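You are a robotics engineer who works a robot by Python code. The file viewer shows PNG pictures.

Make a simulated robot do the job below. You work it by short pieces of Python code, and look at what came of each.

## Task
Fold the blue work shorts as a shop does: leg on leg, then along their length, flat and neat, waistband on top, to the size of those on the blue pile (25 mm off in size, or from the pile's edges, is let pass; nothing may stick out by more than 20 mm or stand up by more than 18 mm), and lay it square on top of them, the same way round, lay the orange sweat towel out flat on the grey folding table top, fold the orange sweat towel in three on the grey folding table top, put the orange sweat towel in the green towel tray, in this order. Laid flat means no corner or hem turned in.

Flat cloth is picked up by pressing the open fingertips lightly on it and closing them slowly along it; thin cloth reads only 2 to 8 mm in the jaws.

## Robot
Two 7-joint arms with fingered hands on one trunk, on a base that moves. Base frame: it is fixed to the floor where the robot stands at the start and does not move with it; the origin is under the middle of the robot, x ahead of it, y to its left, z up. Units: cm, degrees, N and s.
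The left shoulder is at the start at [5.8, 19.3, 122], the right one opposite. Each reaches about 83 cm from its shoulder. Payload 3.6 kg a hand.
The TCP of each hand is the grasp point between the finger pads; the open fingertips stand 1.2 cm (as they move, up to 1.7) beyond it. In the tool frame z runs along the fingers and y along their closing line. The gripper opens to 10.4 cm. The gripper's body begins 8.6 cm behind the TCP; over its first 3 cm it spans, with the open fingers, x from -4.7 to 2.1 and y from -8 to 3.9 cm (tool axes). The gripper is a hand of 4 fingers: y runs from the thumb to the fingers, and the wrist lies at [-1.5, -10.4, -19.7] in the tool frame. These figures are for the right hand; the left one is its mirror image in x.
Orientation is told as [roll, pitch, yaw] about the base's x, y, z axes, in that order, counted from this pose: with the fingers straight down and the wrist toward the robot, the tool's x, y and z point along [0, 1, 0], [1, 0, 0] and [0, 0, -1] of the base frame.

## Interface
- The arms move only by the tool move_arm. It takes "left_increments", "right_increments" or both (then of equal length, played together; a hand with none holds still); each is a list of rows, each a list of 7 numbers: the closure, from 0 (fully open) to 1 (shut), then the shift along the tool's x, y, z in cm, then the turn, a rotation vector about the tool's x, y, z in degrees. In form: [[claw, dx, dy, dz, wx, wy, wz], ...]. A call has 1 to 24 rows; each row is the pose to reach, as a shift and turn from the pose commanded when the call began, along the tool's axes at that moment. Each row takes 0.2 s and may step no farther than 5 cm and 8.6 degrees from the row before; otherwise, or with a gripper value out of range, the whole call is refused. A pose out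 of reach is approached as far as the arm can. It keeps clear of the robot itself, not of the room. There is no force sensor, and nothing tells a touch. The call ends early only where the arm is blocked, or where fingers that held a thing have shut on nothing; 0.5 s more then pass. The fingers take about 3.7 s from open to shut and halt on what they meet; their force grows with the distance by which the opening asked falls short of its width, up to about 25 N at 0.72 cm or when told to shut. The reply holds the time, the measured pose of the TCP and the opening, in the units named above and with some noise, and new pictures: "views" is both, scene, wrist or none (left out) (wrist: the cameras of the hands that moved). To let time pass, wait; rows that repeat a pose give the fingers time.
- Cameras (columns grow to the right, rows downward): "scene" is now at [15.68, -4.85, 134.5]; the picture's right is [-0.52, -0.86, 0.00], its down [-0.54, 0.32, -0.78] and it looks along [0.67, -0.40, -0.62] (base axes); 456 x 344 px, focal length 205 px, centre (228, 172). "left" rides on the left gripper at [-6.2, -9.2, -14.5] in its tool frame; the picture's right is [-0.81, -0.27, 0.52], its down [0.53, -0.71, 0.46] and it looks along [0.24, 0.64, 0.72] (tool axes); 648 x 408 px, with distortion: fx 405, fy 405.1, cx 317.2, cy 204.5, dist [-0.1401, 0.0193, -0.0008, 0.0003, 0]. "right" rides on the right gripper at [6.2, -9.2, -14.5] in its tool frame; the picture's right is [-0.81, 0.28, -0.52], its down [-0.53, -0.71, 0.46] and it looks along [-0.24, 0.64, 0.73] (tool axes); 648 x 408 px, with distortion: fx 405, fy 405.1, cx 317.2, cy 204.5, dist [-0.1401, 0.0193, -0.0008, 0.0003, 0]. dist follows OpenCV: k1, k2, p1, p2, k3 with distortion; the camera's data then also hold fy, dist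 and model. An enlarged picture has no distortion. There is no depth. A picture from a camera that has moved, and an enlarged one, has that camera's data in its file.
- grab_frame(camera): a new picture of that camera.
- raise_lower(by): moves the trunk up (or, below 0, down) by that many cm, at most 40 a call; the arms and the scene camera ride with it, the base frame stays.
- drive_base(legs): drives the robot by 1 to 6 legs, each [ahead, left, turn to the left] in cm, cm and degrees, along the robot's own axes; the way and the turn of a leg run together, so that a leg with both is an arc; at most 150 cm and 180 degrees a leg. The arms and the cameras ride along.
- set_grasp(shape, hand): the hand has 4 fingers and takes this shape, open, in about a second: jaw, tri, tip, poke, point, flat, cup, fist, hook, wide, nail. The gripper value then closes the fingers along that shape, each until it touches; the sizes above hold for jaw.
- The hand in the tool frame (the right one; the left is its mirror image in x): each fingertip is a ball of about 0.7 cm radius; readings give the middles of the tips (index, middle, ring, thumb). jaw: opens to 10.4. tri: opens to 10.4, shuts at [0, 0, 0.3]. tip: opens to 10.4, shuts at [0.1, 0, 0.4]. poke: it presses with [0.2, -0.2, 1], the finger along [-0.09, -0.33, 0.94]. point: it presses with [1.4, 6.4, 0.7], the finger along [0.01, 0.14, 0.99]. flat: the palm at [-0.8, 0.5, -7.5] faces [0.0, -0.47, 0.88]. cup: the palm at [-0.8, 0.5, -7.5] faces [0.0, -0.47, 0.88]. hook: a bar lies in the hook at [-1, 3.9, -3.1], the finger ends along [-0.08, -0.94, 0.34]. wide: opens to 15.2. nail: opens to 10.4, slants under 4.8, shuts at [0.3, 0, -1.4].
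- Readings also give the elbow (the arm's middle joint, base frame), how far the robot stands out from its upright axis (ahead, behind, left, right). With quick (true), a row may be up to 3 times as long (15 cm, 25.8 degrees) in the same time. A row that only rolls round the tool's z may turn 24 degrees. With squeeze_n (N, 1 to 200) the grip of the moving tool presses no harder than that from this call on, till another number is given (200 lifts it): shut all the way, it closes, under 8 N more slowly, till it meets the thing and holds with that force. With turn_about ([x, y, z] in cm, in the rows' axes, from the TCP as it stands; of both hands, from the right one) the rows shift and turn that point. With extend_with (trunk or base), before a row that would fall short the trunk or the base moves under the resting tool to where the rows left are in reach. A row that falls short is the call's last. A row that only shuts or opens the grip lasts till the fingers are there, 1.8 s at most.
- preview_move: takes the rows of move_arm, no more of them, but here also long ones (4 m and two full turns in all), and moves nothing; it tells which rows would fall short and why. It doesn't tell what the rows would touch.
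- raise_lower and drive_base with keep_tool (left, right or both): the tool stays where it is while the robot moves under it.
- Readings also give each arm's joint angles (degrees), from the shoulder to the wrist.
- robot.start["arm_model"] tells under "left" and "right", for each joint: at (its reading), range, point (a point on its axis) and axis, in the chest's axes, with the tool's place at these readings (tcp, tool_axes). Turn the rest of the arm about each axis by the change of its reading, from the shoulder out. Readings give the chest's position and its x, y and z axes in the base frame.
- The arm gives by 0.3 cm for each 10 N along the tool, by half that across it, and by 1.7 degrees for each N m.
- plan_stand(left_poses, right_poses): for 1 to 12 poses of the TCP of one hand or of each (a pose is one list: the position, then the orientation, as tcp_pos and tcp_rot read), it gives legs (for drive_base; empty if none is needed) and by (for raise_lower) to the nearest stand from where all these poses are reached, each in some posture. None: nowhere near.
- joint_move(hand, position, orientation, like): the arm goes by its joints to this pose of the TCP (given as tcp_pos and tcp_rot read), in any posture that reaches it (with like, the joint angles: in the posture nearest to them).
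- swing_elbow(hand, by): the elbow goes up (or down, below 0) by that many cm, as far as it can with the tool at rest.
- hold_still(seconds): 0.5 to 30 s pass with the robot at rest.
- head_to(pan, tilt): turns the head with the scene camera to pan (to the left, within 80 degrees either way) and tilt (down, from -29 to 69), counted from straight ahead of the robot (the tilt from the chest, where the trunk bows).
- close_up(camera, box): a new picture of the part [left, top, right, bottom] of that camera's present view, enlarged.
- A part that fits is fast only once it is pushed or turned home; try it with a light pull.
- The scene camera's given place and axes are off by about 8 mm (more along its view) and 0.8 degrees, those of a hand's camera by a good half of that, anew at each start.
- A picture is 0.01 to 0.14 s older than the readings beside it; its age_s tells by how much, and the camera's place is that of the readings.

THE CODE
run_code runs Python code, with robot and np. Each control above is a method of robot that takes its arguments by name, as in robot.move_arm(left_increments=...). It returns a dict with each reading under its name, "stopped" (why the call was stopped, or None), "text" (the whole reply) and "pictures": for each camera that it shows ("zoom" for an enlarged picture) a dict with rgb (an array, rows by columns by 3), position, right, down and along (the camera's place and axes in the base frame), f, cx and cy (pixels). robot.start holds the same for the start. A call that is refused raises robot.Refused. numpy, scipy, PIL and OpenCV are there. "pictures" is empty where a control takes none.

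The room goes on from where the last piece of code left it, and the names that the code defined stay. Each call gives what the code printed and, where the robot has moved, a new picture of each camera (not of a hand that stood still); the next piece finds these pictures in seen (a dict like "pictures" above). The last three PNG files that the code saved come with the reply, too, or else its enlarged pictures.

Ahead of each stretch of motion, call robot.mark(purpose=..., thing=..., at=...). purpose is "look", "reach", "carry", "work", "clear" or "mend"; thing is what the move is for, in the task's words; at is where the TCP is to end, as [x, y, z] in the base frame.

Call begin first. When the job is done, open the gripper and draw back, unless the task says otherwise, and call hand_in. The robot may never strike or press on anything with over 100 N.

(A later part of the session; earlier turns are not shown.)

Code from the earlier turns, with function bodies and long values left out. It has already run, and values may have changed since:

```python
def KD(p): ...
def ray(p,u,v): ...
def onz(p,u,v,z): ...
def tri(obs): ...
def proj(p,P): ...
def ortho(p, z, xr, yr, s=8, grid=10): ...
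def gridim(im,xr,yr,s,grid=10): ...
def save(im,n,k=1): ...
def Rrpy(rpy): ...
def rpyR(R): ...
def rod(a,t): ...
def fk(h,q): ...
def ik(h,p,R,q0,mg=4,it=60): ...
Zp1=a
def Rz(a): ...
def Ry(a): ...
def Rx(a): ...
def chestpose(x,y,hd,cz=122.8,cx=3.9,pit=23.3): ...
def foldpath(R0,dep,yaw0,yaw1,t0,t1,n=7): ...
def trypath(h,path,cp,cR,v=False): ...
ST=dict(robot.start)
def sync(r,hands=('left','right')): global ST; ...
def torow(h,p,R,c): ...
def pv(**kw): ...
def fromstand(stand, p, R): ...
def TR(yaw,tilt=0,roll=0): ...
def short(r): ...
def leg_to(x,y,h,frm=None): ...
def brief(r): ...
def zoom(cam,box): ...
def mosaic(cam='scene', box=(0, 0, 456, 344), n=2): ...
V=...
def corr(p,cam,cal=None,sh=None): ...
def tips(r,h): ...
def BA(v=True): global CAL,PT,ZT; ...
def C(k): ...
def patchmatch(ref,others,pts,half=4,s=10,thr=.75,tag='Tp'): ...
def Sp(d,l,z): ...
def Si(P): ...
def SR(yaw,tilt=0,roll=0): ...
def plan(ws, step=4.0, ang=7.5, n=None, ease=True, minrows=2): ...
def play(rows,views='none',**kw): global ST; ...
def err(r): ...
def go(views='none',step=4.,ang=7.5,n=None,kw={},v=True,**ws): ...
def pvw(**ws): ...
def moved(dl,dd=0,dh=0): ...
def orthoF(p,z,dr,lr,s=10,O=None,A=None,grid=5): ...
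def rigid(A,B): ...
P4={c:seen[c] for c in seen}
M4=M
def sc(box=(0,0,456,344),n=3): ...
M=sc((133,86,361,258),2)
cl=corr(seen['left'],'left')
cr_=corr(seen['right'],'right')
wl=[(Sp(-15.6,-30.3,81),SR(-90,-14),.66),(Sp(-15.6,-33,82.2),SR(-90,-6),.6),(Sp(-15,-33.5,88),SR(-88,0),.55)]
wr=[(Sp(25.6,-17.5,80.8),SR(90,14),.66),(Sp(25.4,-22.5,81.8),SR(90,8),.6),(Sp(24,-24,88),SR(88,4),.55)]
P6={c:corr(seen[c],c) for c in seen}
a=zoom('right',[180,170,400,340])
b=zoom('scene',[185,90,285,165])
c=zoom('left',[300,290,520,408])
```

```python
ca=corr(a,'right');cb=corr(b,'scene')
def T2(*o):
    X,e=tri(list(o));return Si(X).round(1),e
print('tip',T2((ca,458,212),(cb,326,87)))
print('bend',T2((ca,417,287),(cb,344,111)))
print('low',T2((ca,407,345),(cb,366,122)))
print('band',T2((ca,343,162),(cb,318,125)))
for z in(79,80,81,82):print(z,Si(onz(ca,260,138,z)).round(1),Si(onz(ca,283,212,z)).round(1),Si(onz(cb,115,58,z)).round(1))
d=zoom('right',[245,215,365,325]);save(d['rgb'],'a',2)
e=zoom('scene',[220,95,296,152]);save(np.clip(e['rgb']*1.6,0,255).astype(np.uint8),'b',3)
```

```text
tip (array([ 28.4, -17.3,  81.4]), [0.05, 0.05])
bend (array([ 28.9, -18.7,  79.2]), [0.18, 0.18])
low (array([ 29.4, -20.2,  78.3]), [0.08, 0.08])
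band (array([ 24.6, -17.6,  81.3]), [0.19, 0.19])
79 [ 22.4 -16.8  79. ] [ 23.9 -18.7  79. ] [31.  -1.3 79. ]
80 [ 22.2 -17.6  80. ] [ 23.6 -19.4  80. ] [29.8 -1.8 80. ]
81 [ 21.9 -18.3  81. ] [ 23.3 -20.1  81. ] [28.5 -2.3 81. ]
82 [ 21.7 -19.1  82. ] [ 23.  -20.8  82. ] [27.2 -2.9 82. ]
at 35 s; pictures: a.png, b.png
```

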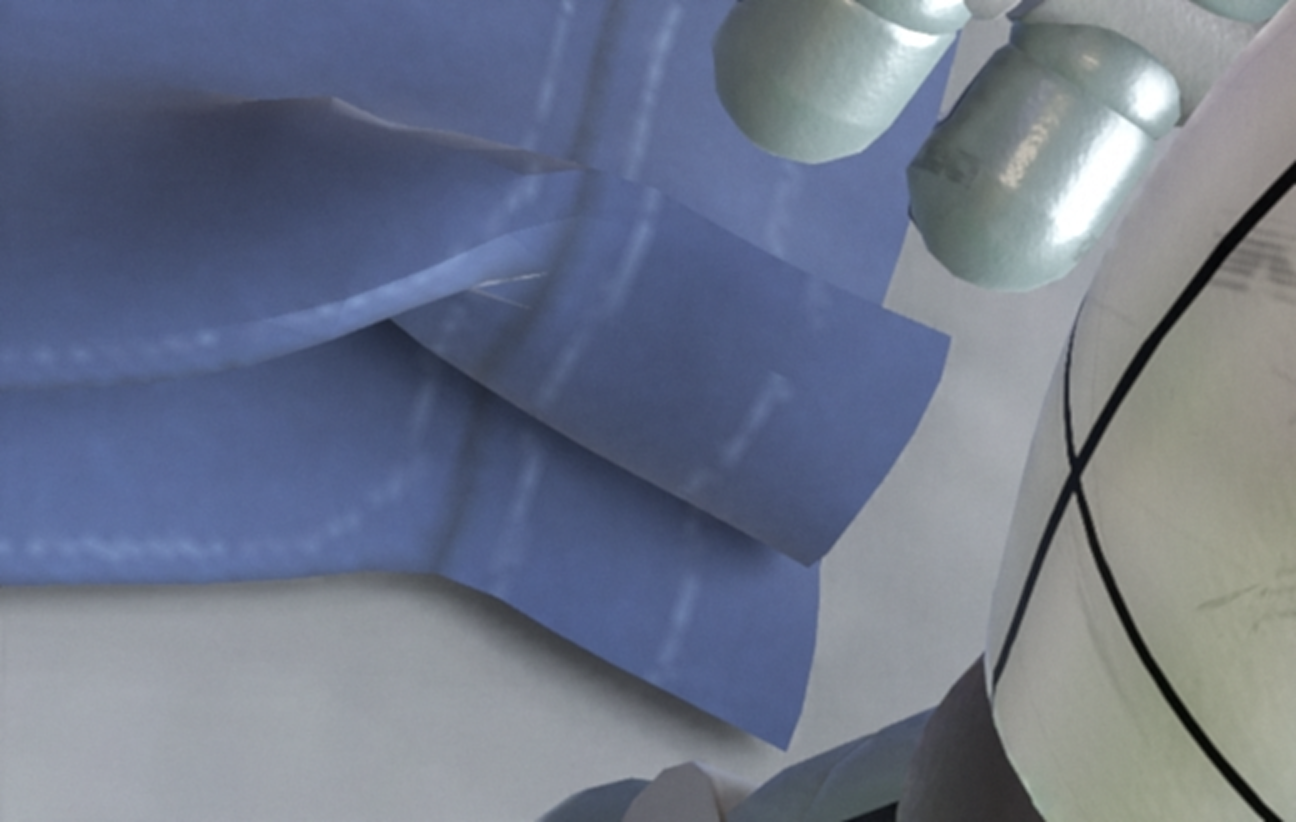

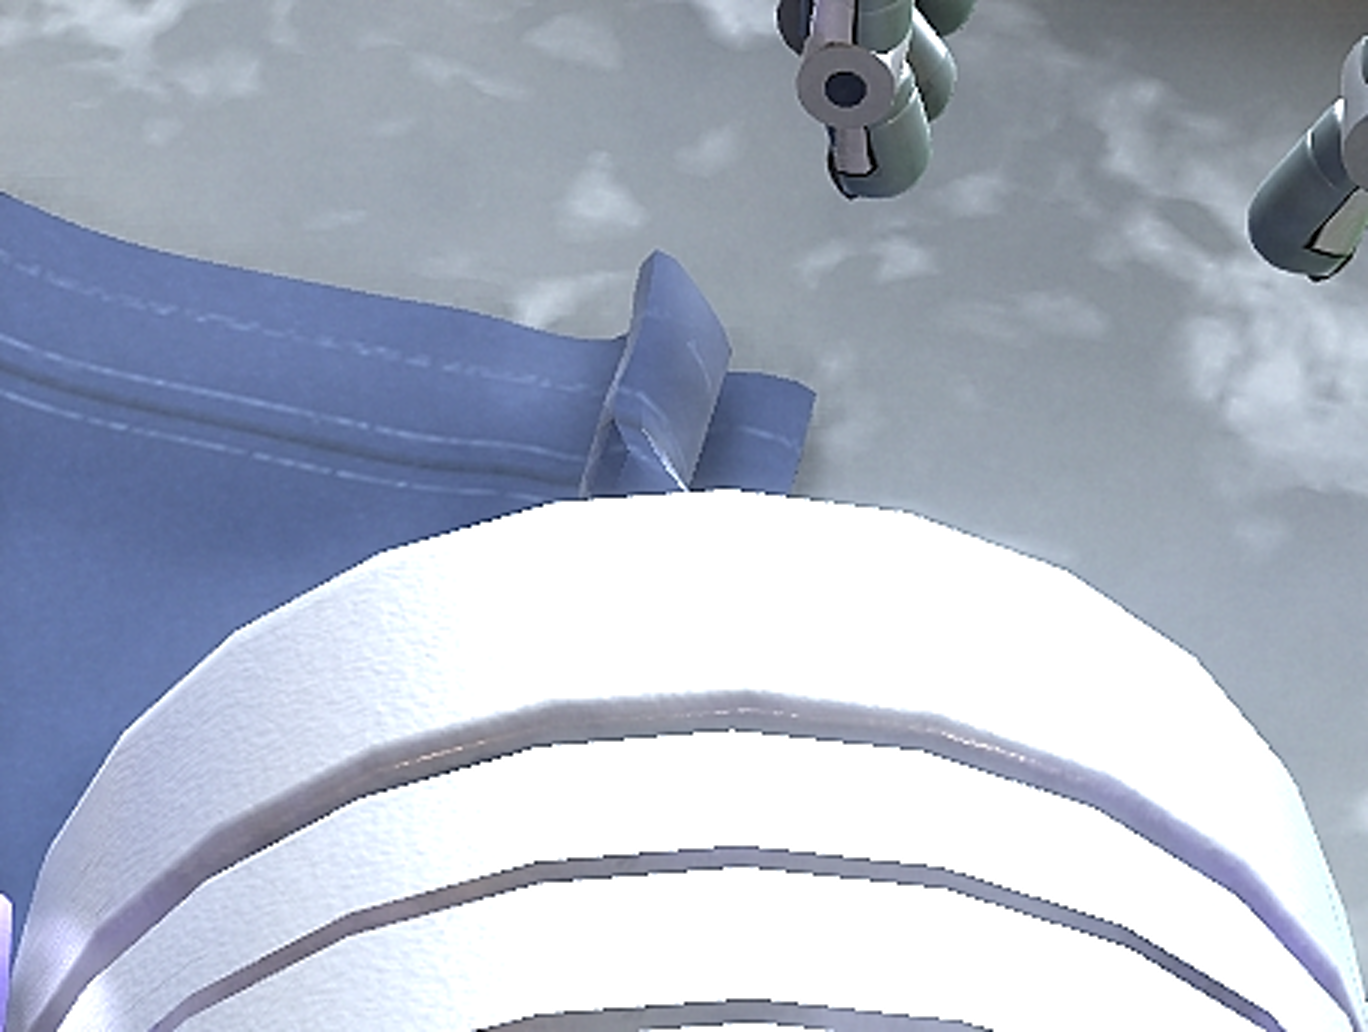

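```python
w1=[(Sp(25.2,-18,85),SR(90,-10),.38),(Sp(25.2,-17.5,80.6),SR(90,-10),.36)]
w2=[(Sp(25.2,-24.3,80.4),SR(90,-10),.36),(Sp(24.5,-26,82),SR(90,-8),.36),(Sp(23,-26,88),SR(88,0),.45)]
print(pvw(right=w1+w2))
robot.mark(purpose='mend',thing='blue work shorts',at=w2[0][0].round(1).tolist())
r=go(right=w1+w2,step=1.8,views='both')
a=zoom('right',[160,140,400,340]);b=zoom('scene',[195,90,285,158])
save(a['rgb'],'a',2);save(np.clip(b['rgb']*1.5,0,255).astype(np.uint8),'b',2)
```

```text
OK
t 38.7 stop None base [35.0, -21.88, 35.6] chest [40.0, -18.13, 112.72] 31.7
  left [57.78, -25.89, 87.97] [0.0, 0.2, -99.0] gap 4.59 q [102.2, -2.7, -86.4, 122.2, 83.4, -68.0, -12.7] elb [56.5, 12.01, 101.5]
  right [96.5, -25.75, 88.0] [-0.3, 0.1, 76.9] gap 5.64 q [-31.0, 93.3, 54.2, 99.6, 112.1, -50.1, -38.4] elb [74.3, -55.4, 112.1]
  ! right joints allow a turn about the tool's z of: [190.0, -150.0]
   left err [-0.02 -0.06 -0.03] rot [ 0.2 -0.  -0. ] gap 4.59 tipz [87.57 87.52 87.97 87.65] [[-0.63, 3.07, 0.39], [1.06, 3.01, 0.44], [2.83, 3.05, -0.01], [-0.02, -3.15, 0.33]]
   right err [-0.03 -0.03  0.  ] rot [-0.2 -0.3 -0.1] gap 5.64 tipz [87.55 87.55 87.93 87.71] [[0.6, 3.54, 0.44], [-1.14, 3.6, 0.45], [-2.66, 3.64, 0.08], [-0.01, -3.59, 0.3]]
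at 39 s; pictures: scene, right, a.png, b.png
```

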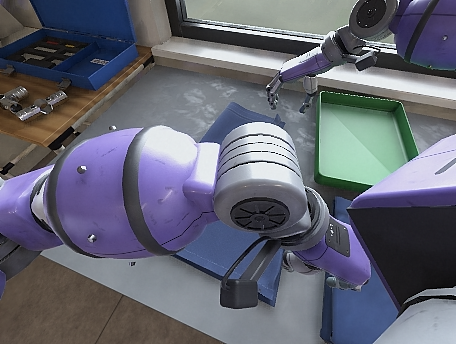

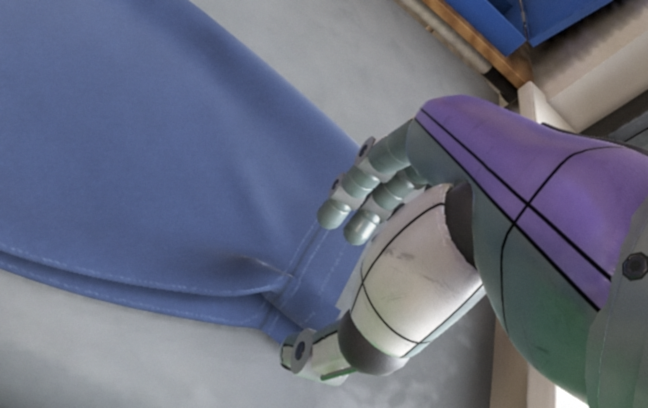

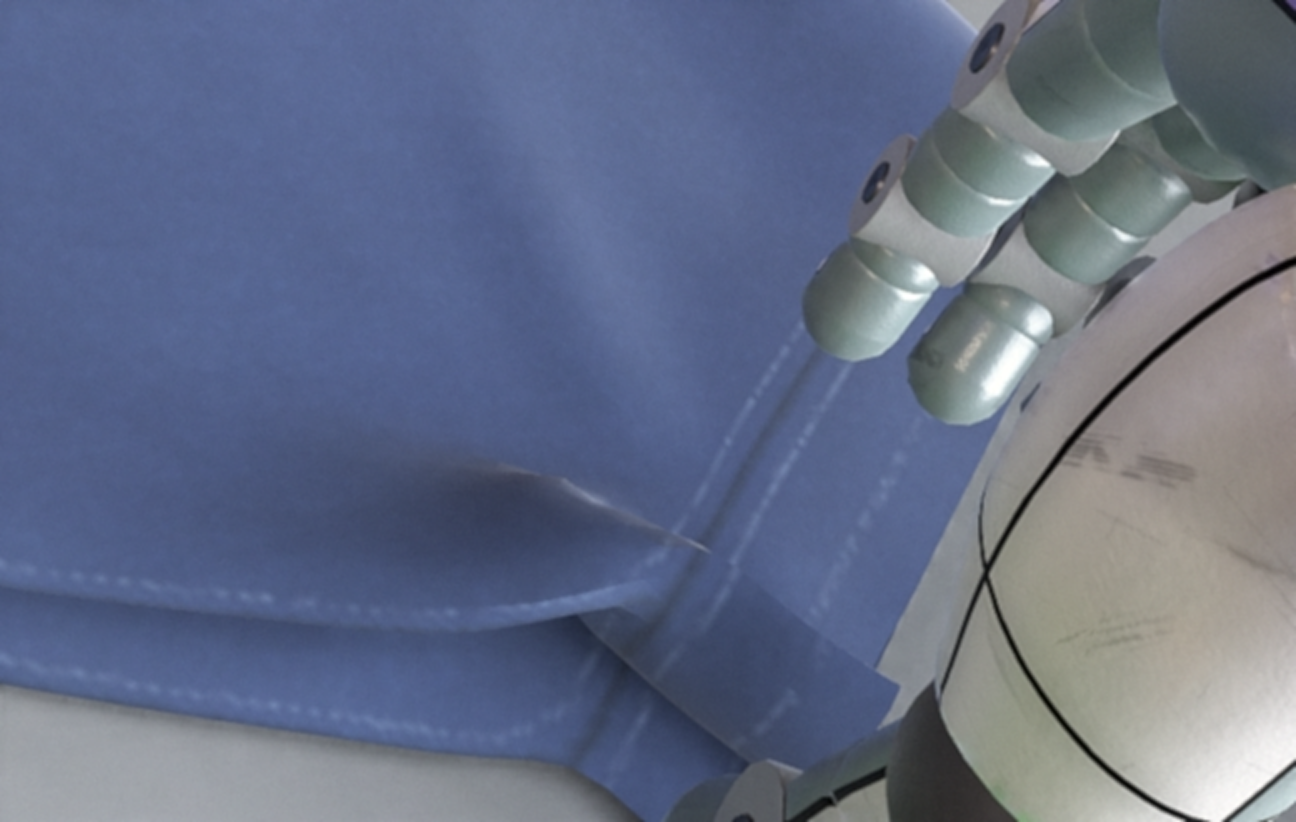

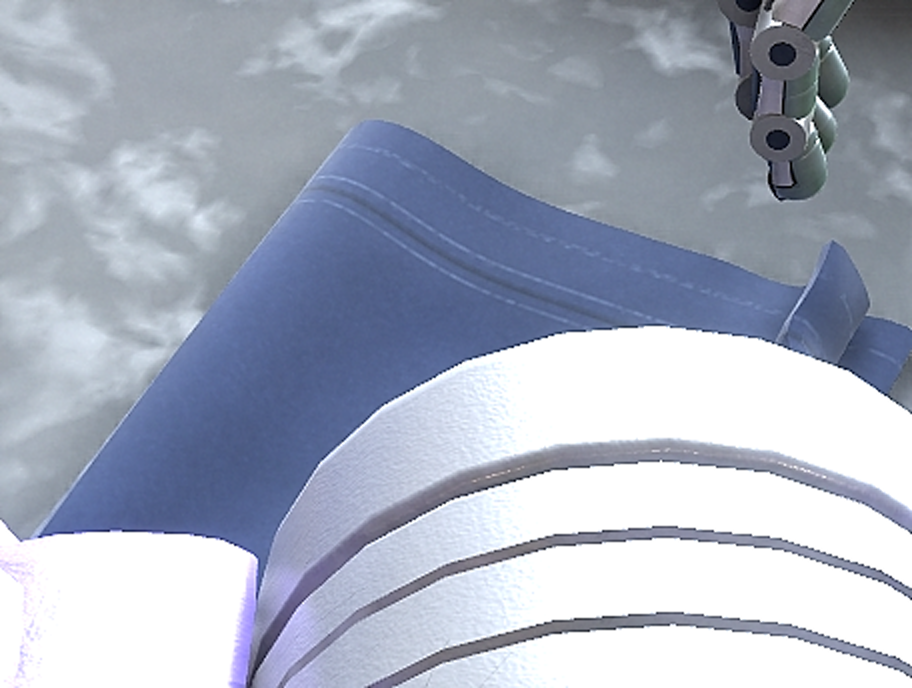

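```python
def Bp(a,l,z):
    X,Y,H=ST['robot x, y, heading'];return np.array([X,Y,0])+Rz(H)@np.array([a,l,0])+[0,0,z]
def BR(yaw,tilt=0,roll=0): return TR(ST['robot x, y, heading'][2]+yaw,tilt,roll)
wl=[(Bp(32,-2,91),BR(-85,3),.4),(Bp(48,14,91),BR(-5,10),.2)]
print(pvw(left=wl))
robot.mark(purpose='reach',thing='blue work shorts',at=wl[-1][0].round(1).tolist())
r=go(left=wl,views='both')
M=sc((133,86,361,315),2);M=sc((114,86,342,344),1)
a=corr(zoom('scene',[215,95,315,170]),'scene');save(np.clip(a['rgb']*1.5,0,255).astype(np.uint8),'a',2)
M=sc((76,72,418,330),3);save(orthoF(M,78.8,(-28,38),(-45,10),s=14),'o1')
```

```text
OK
t 43.1 stop None base [35.0, -21.88, 35.6] chest [39.99, -18.14, 112.71] 31.7
  left [65.86, 17.39, 91.06] [0.0, -10.0, 30.9] gap 8.3 q [92.5, 55.7, -64.8, 138.5, 35.1, -86.6, 69.8] elb [30.6, 28.7, 103.1]
  right [96.53, -25.76, 87.98] [-0.2, 0.1, 76.9] gap 5.67 q [-31.0, 93.4, 54.2, 99.5, 112.2, -50.1, -38.5] elb [74.3, -55.4, 112.1]
  ! left joints allow a turn about the tool's z of: [240.0, -90.0]
   left err [-0.02 -0.06  0.06] rot [ 0.  -0.   0.3] gap 8.3 tipz [91.48 91.43 91.86 89.91] [[-0.77, 4.81, 0.42], [1.1, 4.8, 0.47], [2.73, 4.75, 0.03], [0.01, -4.96, 0.29]]
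   right err [-0.   -0.04 -0.02] rot [-0.1 -0.2 -0.1] gap 5.67 tipz [87.53 87.53 87.9  87.7 ] [[0.6, 3.54, 0.44], [-1.14, 3.6, 0.45], [-2.66, 3.64, 0.08], [-0.05, -3.63, 0.29]]
at 43 s; pictures: scene, left, a.png, o1.png
```

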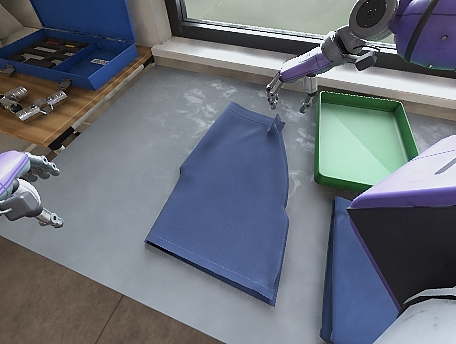

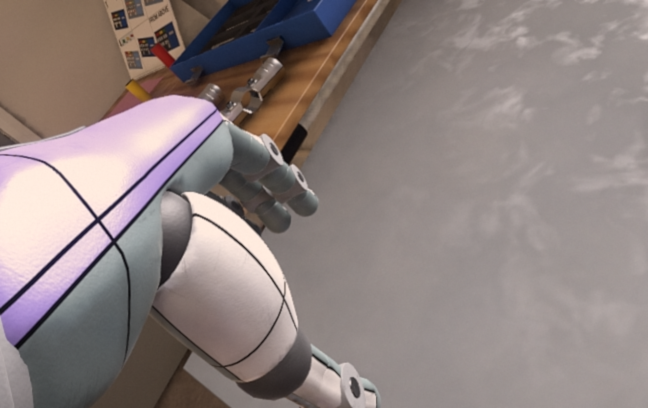

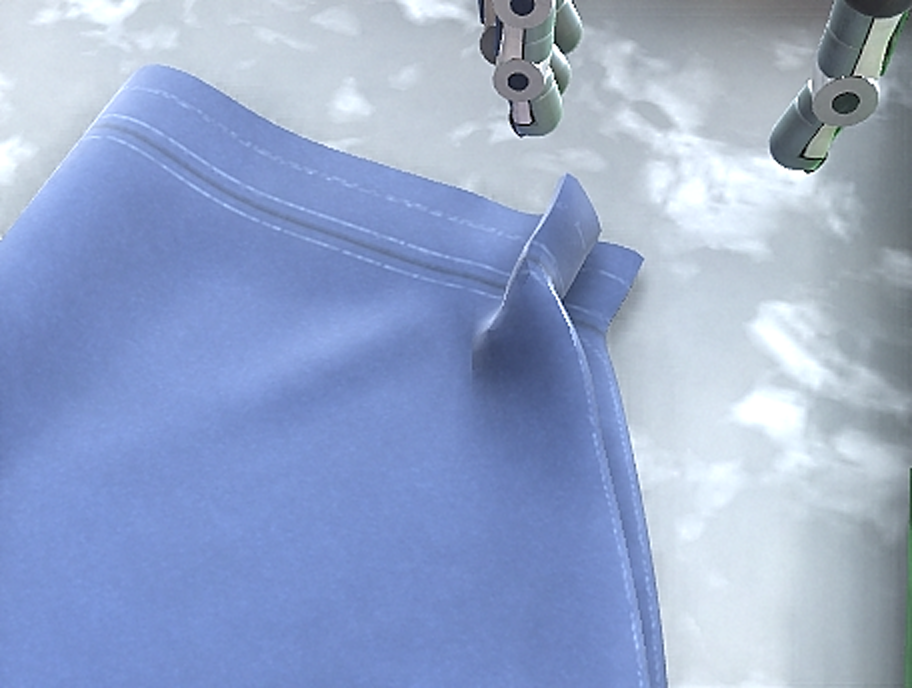

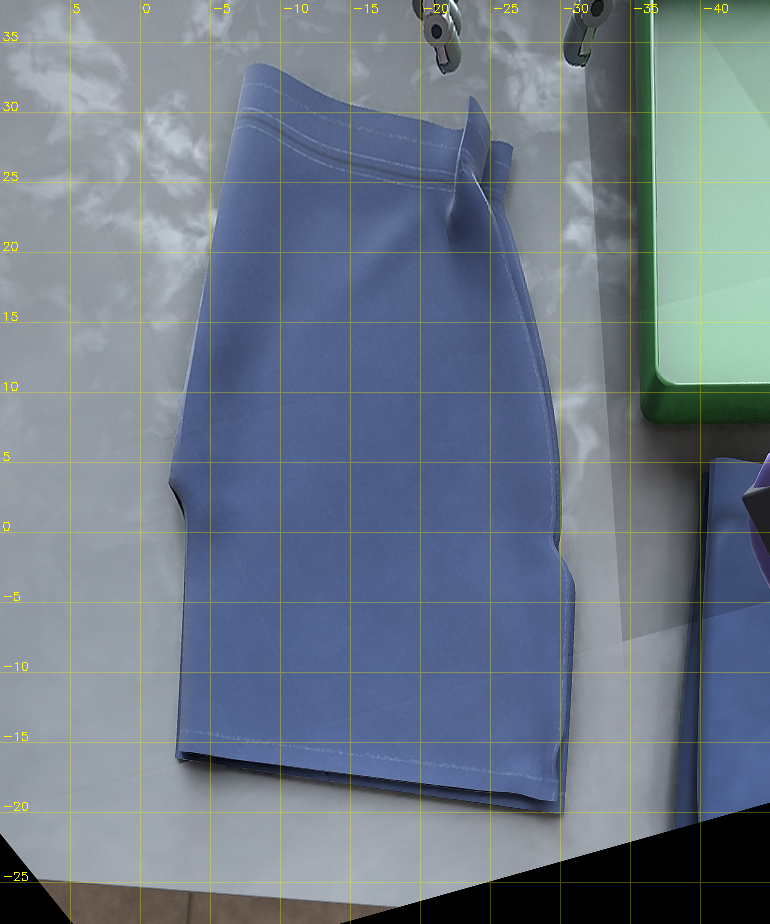

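```python
b=corr(zoom('right',[160,140,400,340]),'right')
print('tip',T2((a,284,87),(b,449.5,342.5)))
print('fin',T2((a,245,160),(b,282,240)))
print('junction',T2((a,268,123),(b,355,275)))
print('bend near',T2((a,282,151),(b,291,308)))
print('low notch',T2((a,304,166),(b,286,384)))
```

```text
tip (array([ 27.8, -23.7,  81.3]), [0.06, 0.06])
fin (array([ 21.7, -22.4,  80. ]), [0.22, 0.22])
junction (array([ 23.9, -23.2,  81.4]), [0.1, 0.1])
bend near (array([ 22.7, -24.6,  80.3]), [0.22, 0.22])
low notch (array([ 24. , -26.1,  78.3]), [0.12, 0.12])
at 43 s; pictures: 142_zoom.png
```

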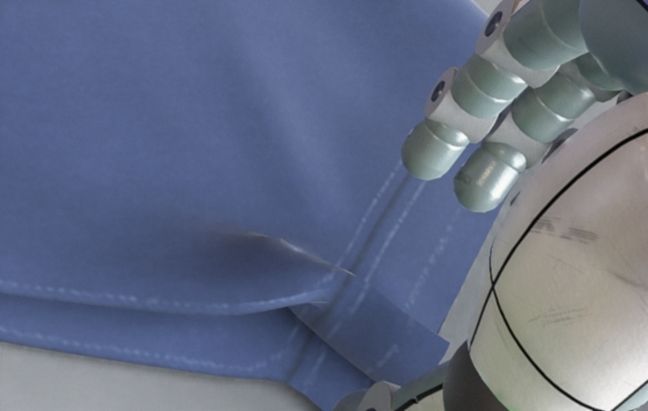

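```python
def half(c): return (10.4*(1-c)+1.45)/2
Rr=SR(82,0);yv=Rr[:,1]
F=Sp(26.0,-17.3,79.85)
def at(c,dz=0): return F-yv*half(c)+[0,0,dz]
robot.mark(purpose='mend',thing='blue work shorts',at=at(.15).round(1).tolist())
r=go(right=[(at(.82,4.5),Rr,.8),(at(.82,0),Rr,.82)],step=2,v=False);err(r)
rows={'right':[(at(c),Rr,c) for c in np.linspace(.79,.44,12)]}
r=play(rows,views='both');err(r)
a=corr(zoom('scene',[215,85,315,160]),'scene');save(np.clip(a['rgb']*1.5,0,255).astype(np.uint8),'a',2)
```

```text
left err [-0.02 -0.1   0.07] rot [ 0.  -0.   0.1] gap 8.3 tipz [91.49 91.44 91.87 89.92] [[-0.77, 4.81, 0.42], [1.1, 4.8, 0.47], [2.73, 4.75, 0.03], [0.01, -4.96, 0.29]]
   right err [-0.02 -0.04  0.06] rot [0.1 0.1 0. ] gap 1.71 tipz [79.48 79.5  79.77 79.66] [[0.6, 1.53, 0.43], [-1.06, 1.51, 0.41], [-2.71, 1.83, 0.14], [0.05, -1.52, 0.25]]
   left err [-0.02 -0.09  0.06] rot [ 0.  -0.   0.1] gap 8.3 tipz [91.48 91.43 91.86 89.91] [[-0.77, 4.81, 0.42], [1.1, 4.8, 0.47], [2.73, 4.75, 0.03], [0.01, -4.96, 0.29]]
   right err [-0.   -0.04  0.03] rot [0.1 0.1 0. ] gap 6.14 tipz [79.52 79.58 79.86 79.6 ] [[0.6, 3.63, 0.37], [-1.1, 3.8, 0.3], [-2.74, 3.64, 0.02], [0.05, -4.0, 0.27]]
at 49 s; pictures: scene, right, a.png
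```

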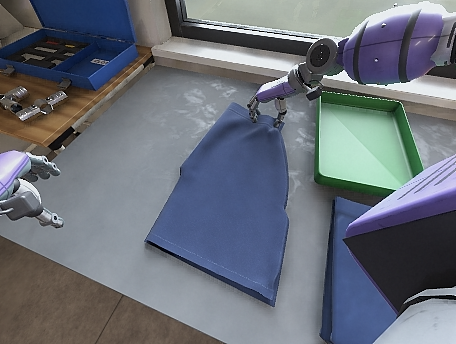

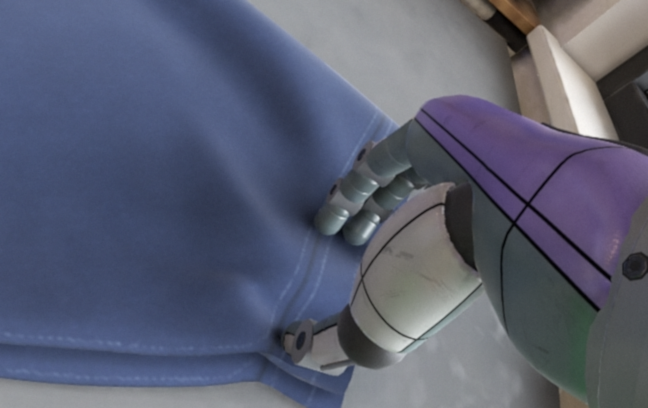

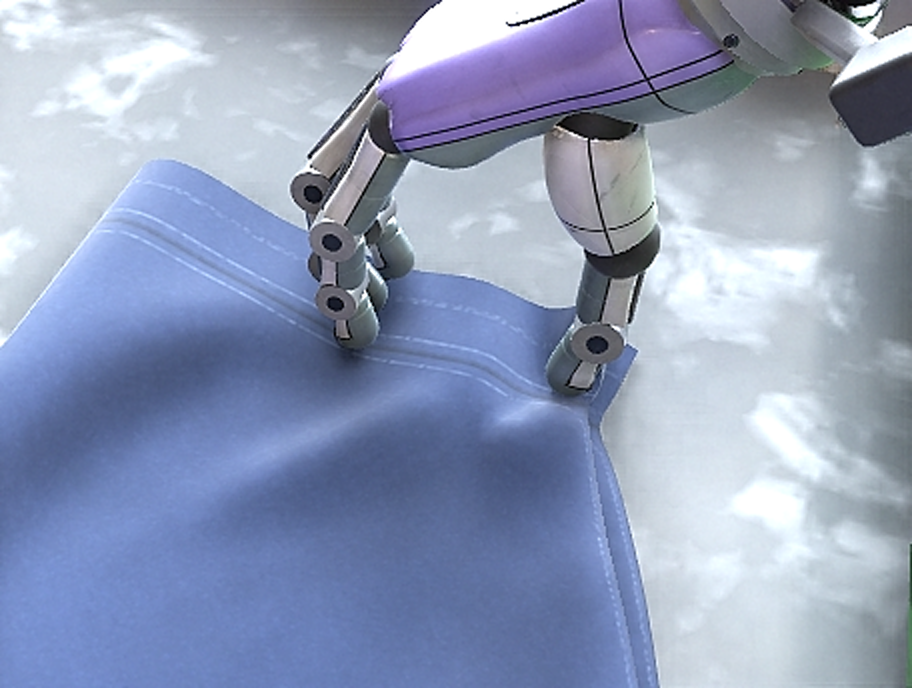

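```python
rows={'right':[(at(.44,-.2),Rr,.44),(at(.43,-.4),Rr,.43)]+[(at(c,-.4),Rr,c) for c in np.linspace(.40,.22,7)]+[(at(.22,dz),Rr,.22) for dz in(0,1,3,5.5,7.5,8)]}
r=play(rows,views='both');err(r)
a=corr(zoom('scene',[215,85,315,160]),'scene');save(np.clip(a['rgb']*1.5,0,255).astype(np.uint8),'a',2)
```

```text
left err [-0.02 -0.09  0.06] rot [ 0.  -0.   0.1] gap 8.3 tipz [91.48 91.43 91.86 89.91] [[-0.77, 4.81, 0.42], [1.1, 4.8, 0.47], [2.73, 4.75, 0.03], [0.01, -4.96, 0.29]]
   right err [ 0.01 -0.1  -0.02] rot [0.1 0.1 0. ] gap 8.01 tipz [87.45 87.5  87.69 87.53] [[0.61, 4.8, 0.39], [-1.12, 4.77, 0.34], [-2.73, 4.8, 0.14], [0.01, -4.8, 0.29]]
at 53 s; pictures: scene, right, a.png
```

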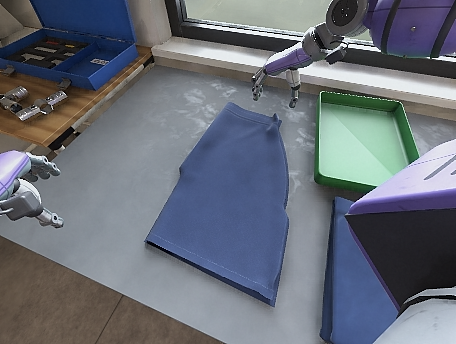

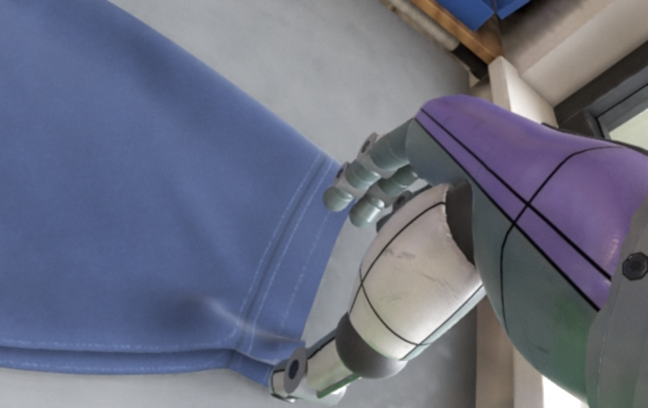

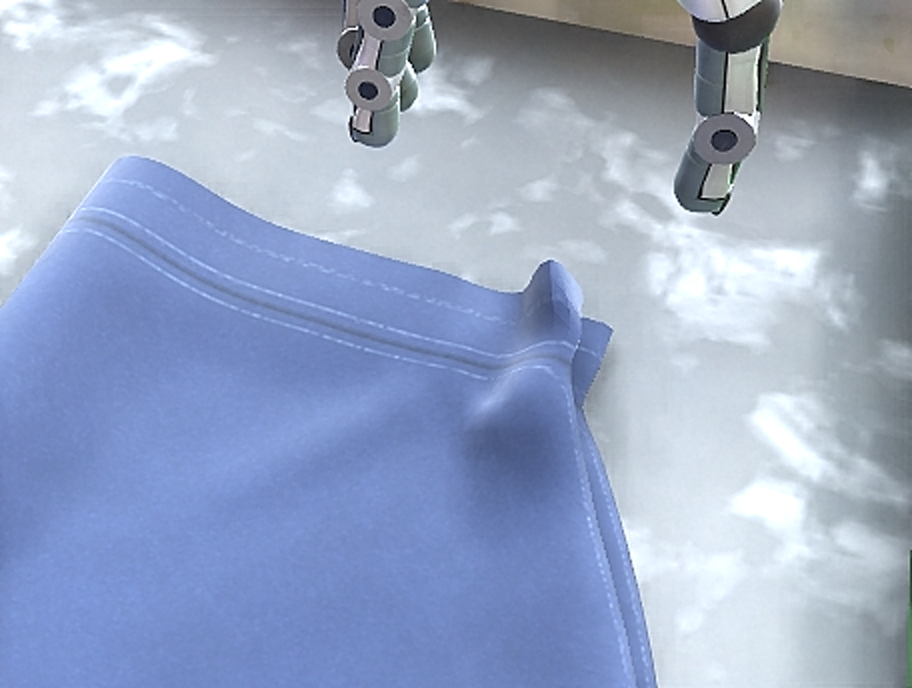

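```python
b=corr(zoom('right',[150,270,370,408]),'right');save(b['rgb'],'b',2)
c=corr(zoom('scene',[245,100,321,157]),'scene');save(np.clip(c['rgb']*1.5,0,255).astype(np.uint8),'a',3)
```

```text
at 53 s; pictures: b.png, a.png
```

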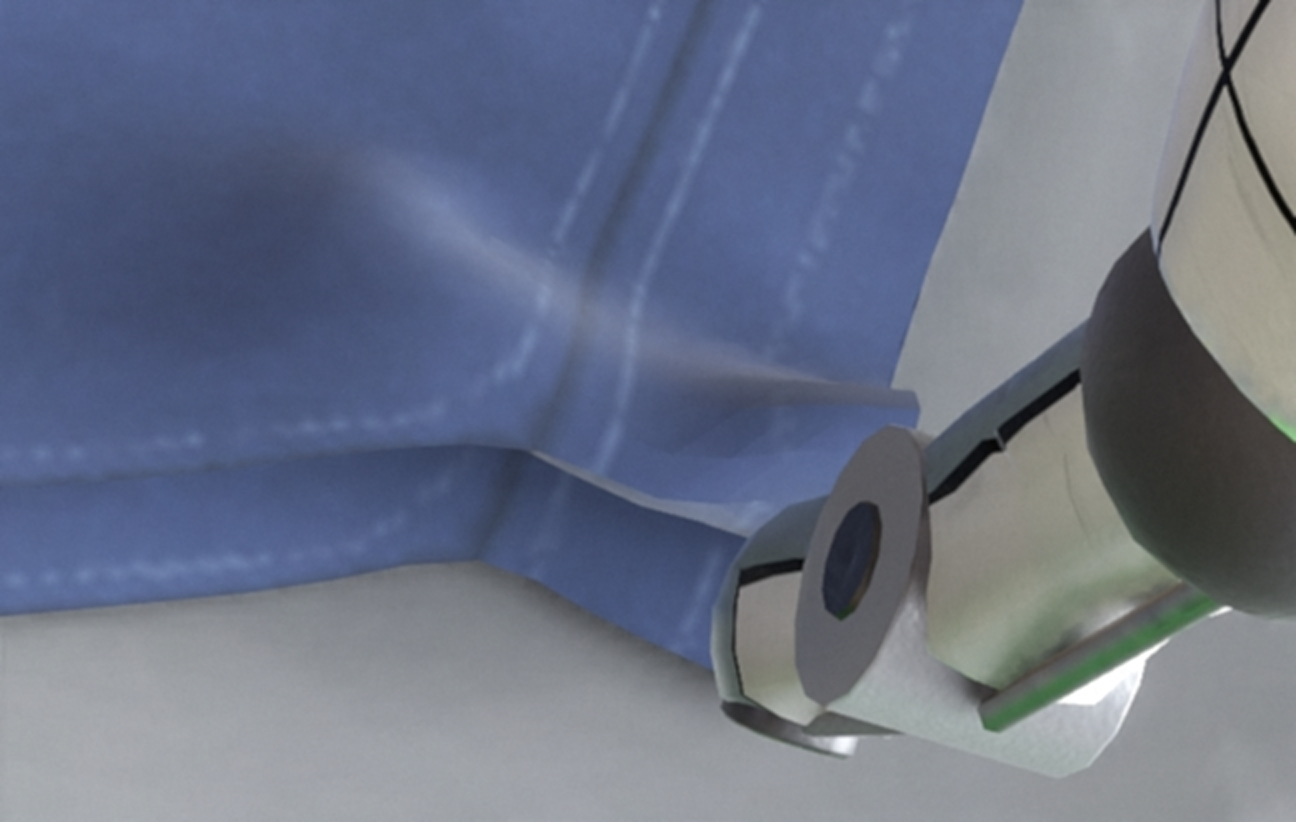

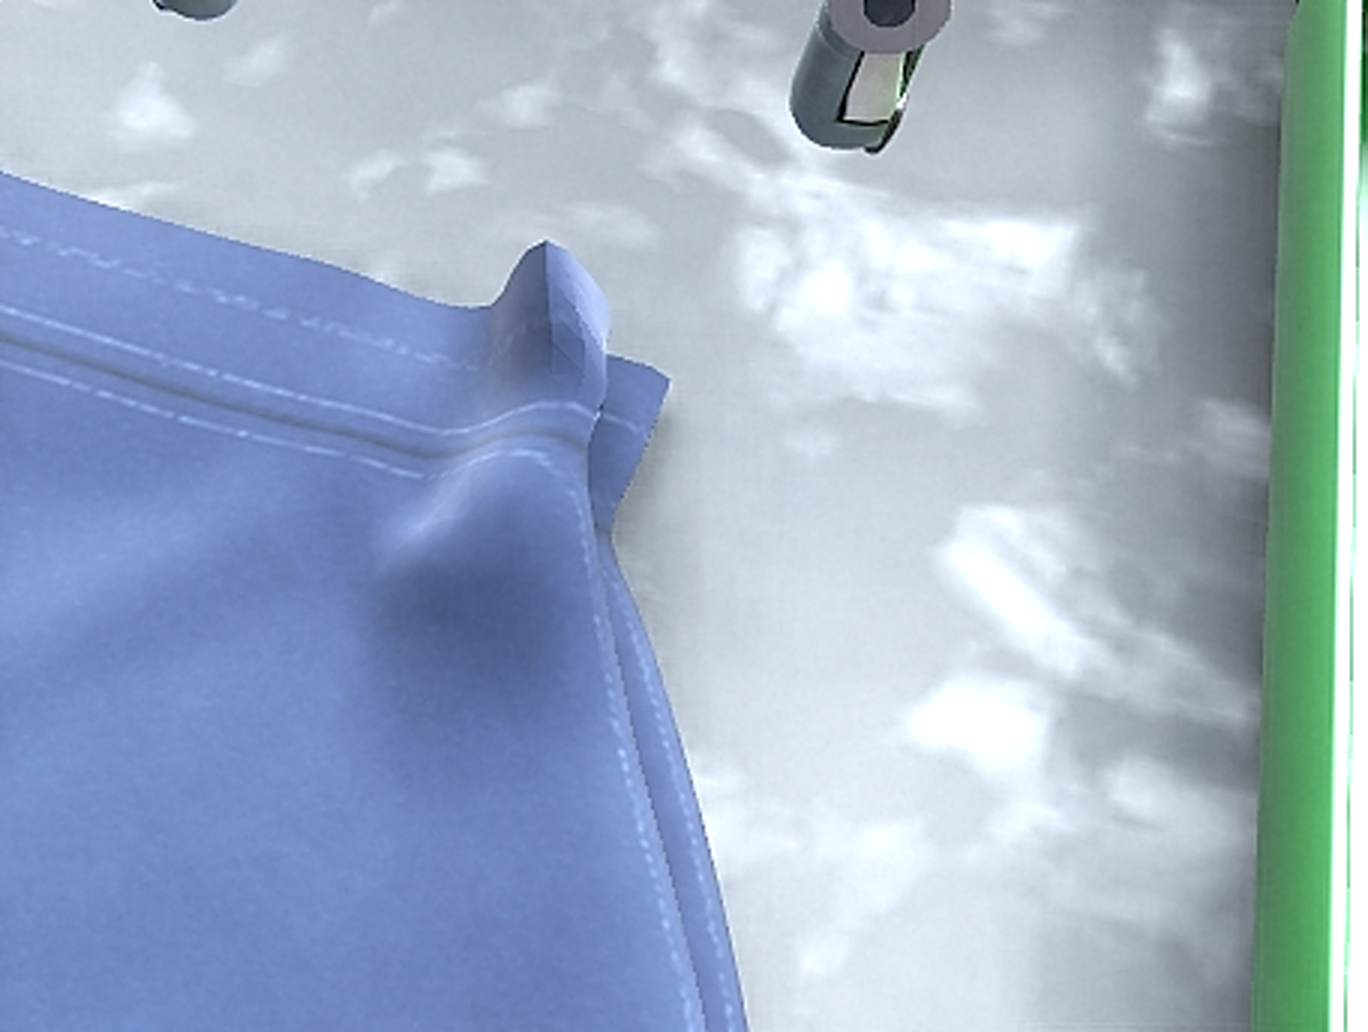

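```python
print('apex',T2((c,547/3,240/3),(b,915/2,393/2)))
print('junction',T2((c,588/3,447/3),(b,530/2,450/2)))
print('lownotch',T2((c,611/3,535/3),(b,481/2,560/2)))
print('hump seam',T2((c,530/3,430/3),(b,572/2,355/2)))
R7=corr(seen['right'],'right')
print('fold corner',T2((a,67,78),(R7,345,166)))
```

```text
apex (array([ 28.1, -23.1,  81.3]), [0.04, 0.04])
junction (array([ 24.5, -24.6,  80.2]), [0.12, 0.12])
lownotch (array([ 24.9, -25.2,  78. ]), [0.08, 0.08])
hump seam (array([ 24.6, -23.6,  80.2]), [0.09, 0.09])
fold corner (array([28.6, -8.8, 82. ]), [0.28, 0.28])
at 53 s; pictures: none, as the robot has not moved
```

```python
save(P6['left']['rgb'],'a',2)
save(corr(P4['left'],'left')['rgb'][:204,130:454],'b',4)
save(np.clip(Zp1['rgb']*1.3,0,255).astype(np.uint8),'c',3)
```

```text
at 53 s; pictures: a.png, b.png, c.png
```

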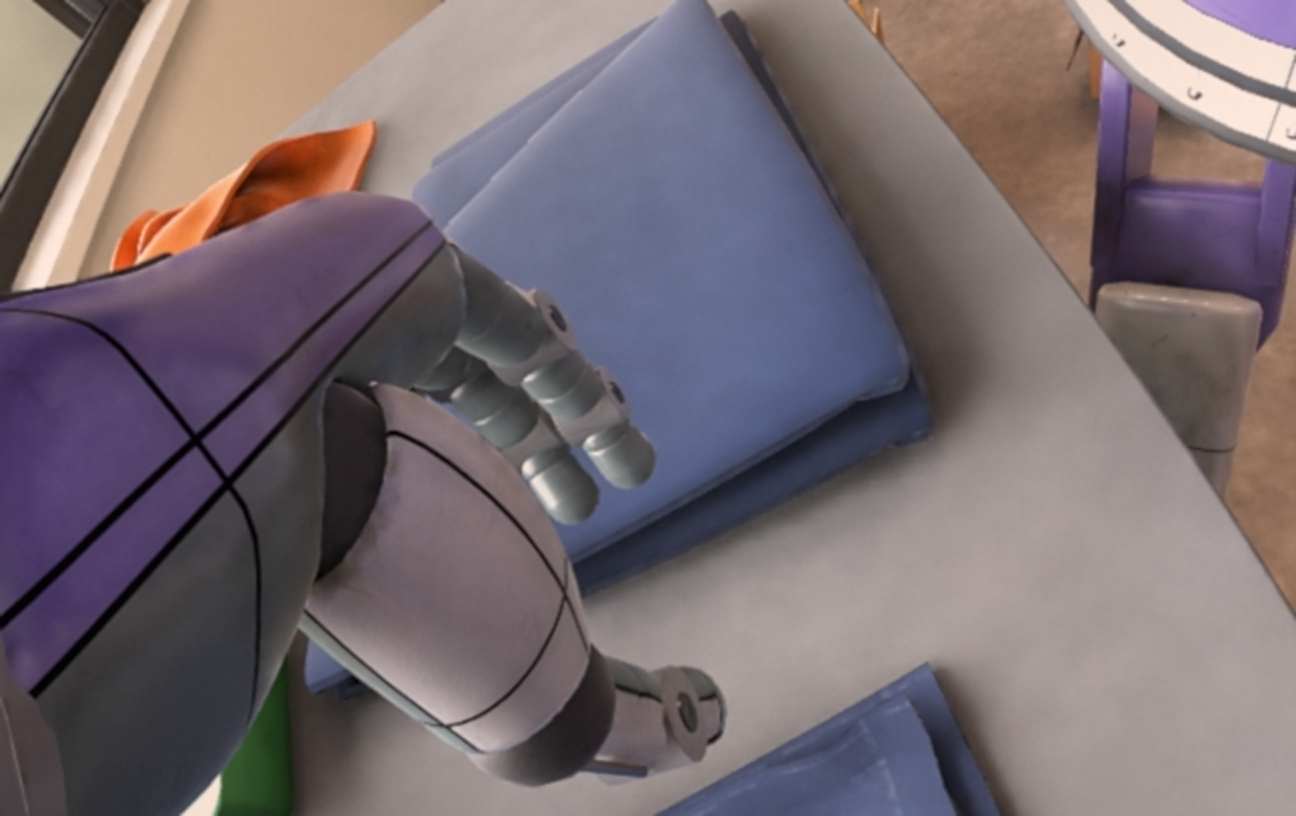

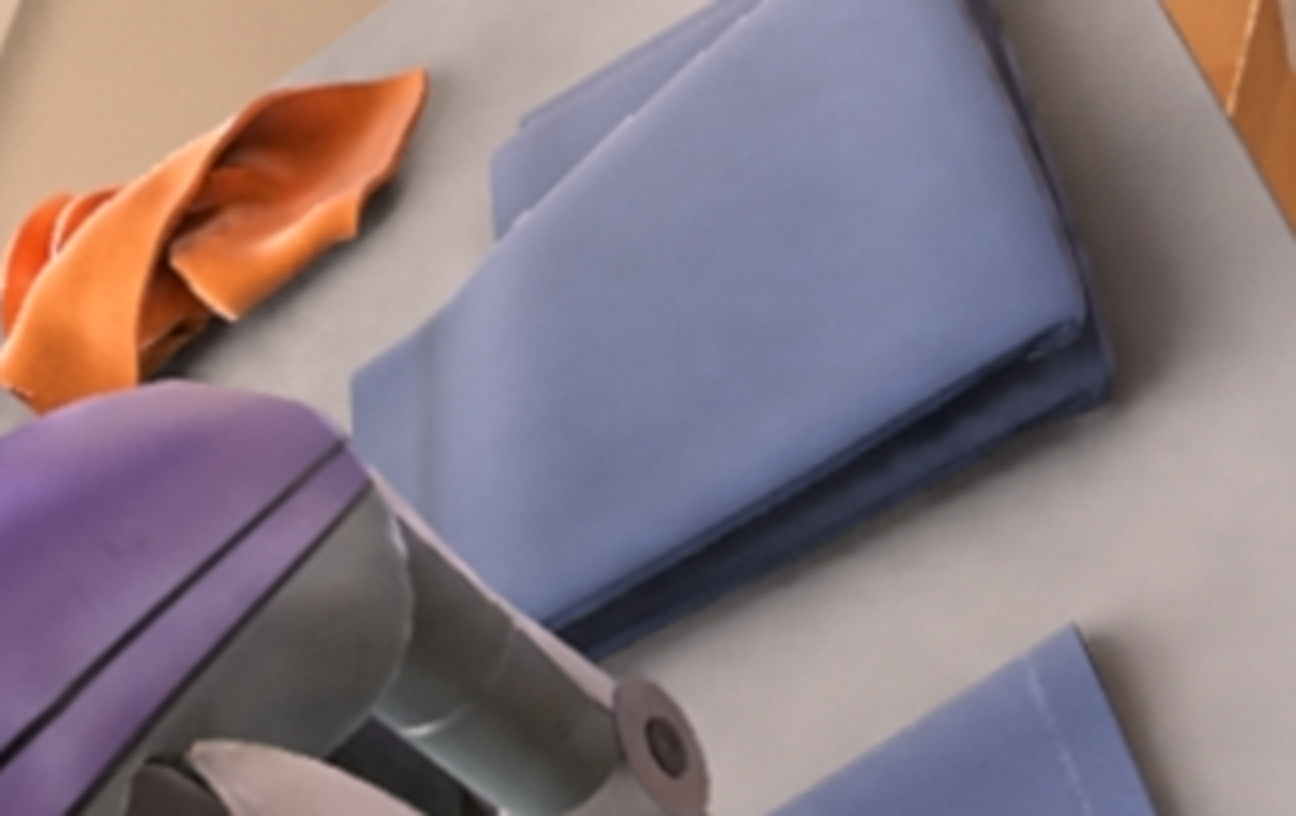

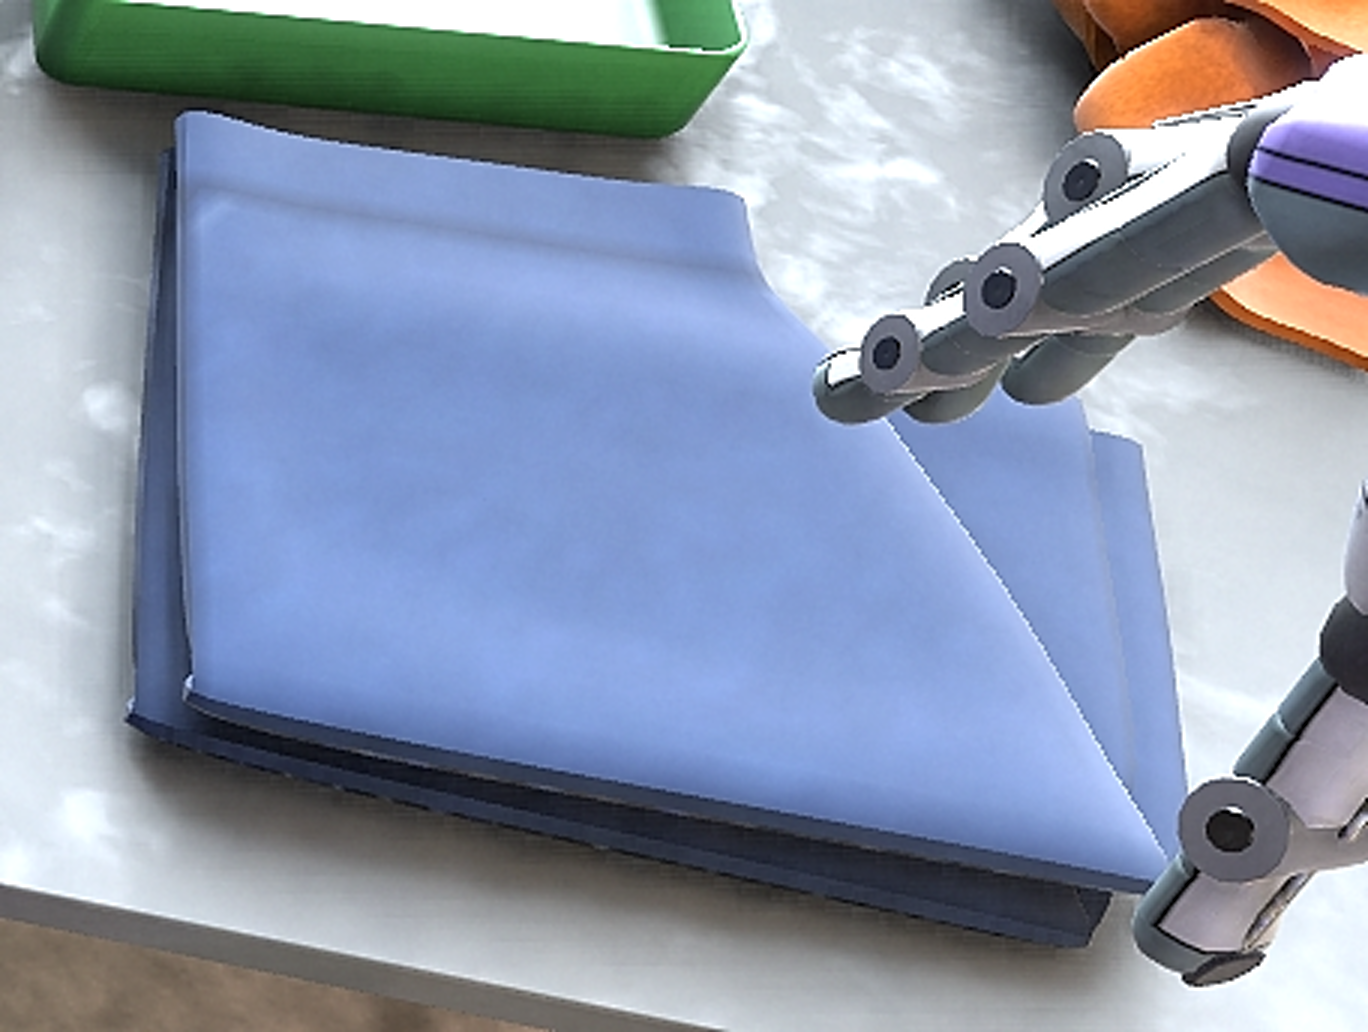

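```python
L6=P6['left'];L4=corr(P4['left'],'left');ZP=C('Zp1')
f3=lambda u,v:(ZP,u/3,v/3);f2=lambda u,v:(L6,u/2,v/2);f4=lambda u,v:(L4,130+u/4,v/4)
print('top near left',T2(f3(188,690),f2(906,378),f4(1084,318)))
print('low near left',T2(f3(128,718),f2(930,430),f4(1110,395)))
print('top far left',T2(f3(178,118),f2(308,688),(M4,1040,560)))
print('top waist right',T2(f3(742,195),f4(352,375)))
print('top hem right',T2(f3(1082,395),f4(492,160),f2(414,192)))
print('low hem right',T2(f3(1141,443),f4(521,120),f2(433,160)))
print('low near right',T2(f3(1090,940),f2(733,12)))
print('top near right',T2(f3(1170,880),f2(698,-3)))
save(orthoF(ZP,81.5,(-30,12),(-75,-33),s=20),'o1')
```

```text
top near left (array([-22.3, -38.8,  81. ]), [0.07, 0.07, 0.11])
low near left (array([-22.1, -37.9,  78.9]), [0.03, 0.08, 0.06])
top far left (array([  3.8, -40.2,  80.6]), [0.11, 0.13, 0.07])
top waist right (array([  3. , -59.4,  80.4]), [0.02, 0.02])
top hem right (array([ -4.3, -69.3,  79.5]), [0.16, 0.07, 0.13])
low hem right (array([ -6.1, -70.8,  79.6]), [0.05, 0.02, 0.05])
low near right (array([-25.5, -65. ,  78.8]), [0.04, 0.04])
top near right (array([-24.3, -66.1,  80.4]), [0.24, 0.24])
at 53 s; pictures: o1.png
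```

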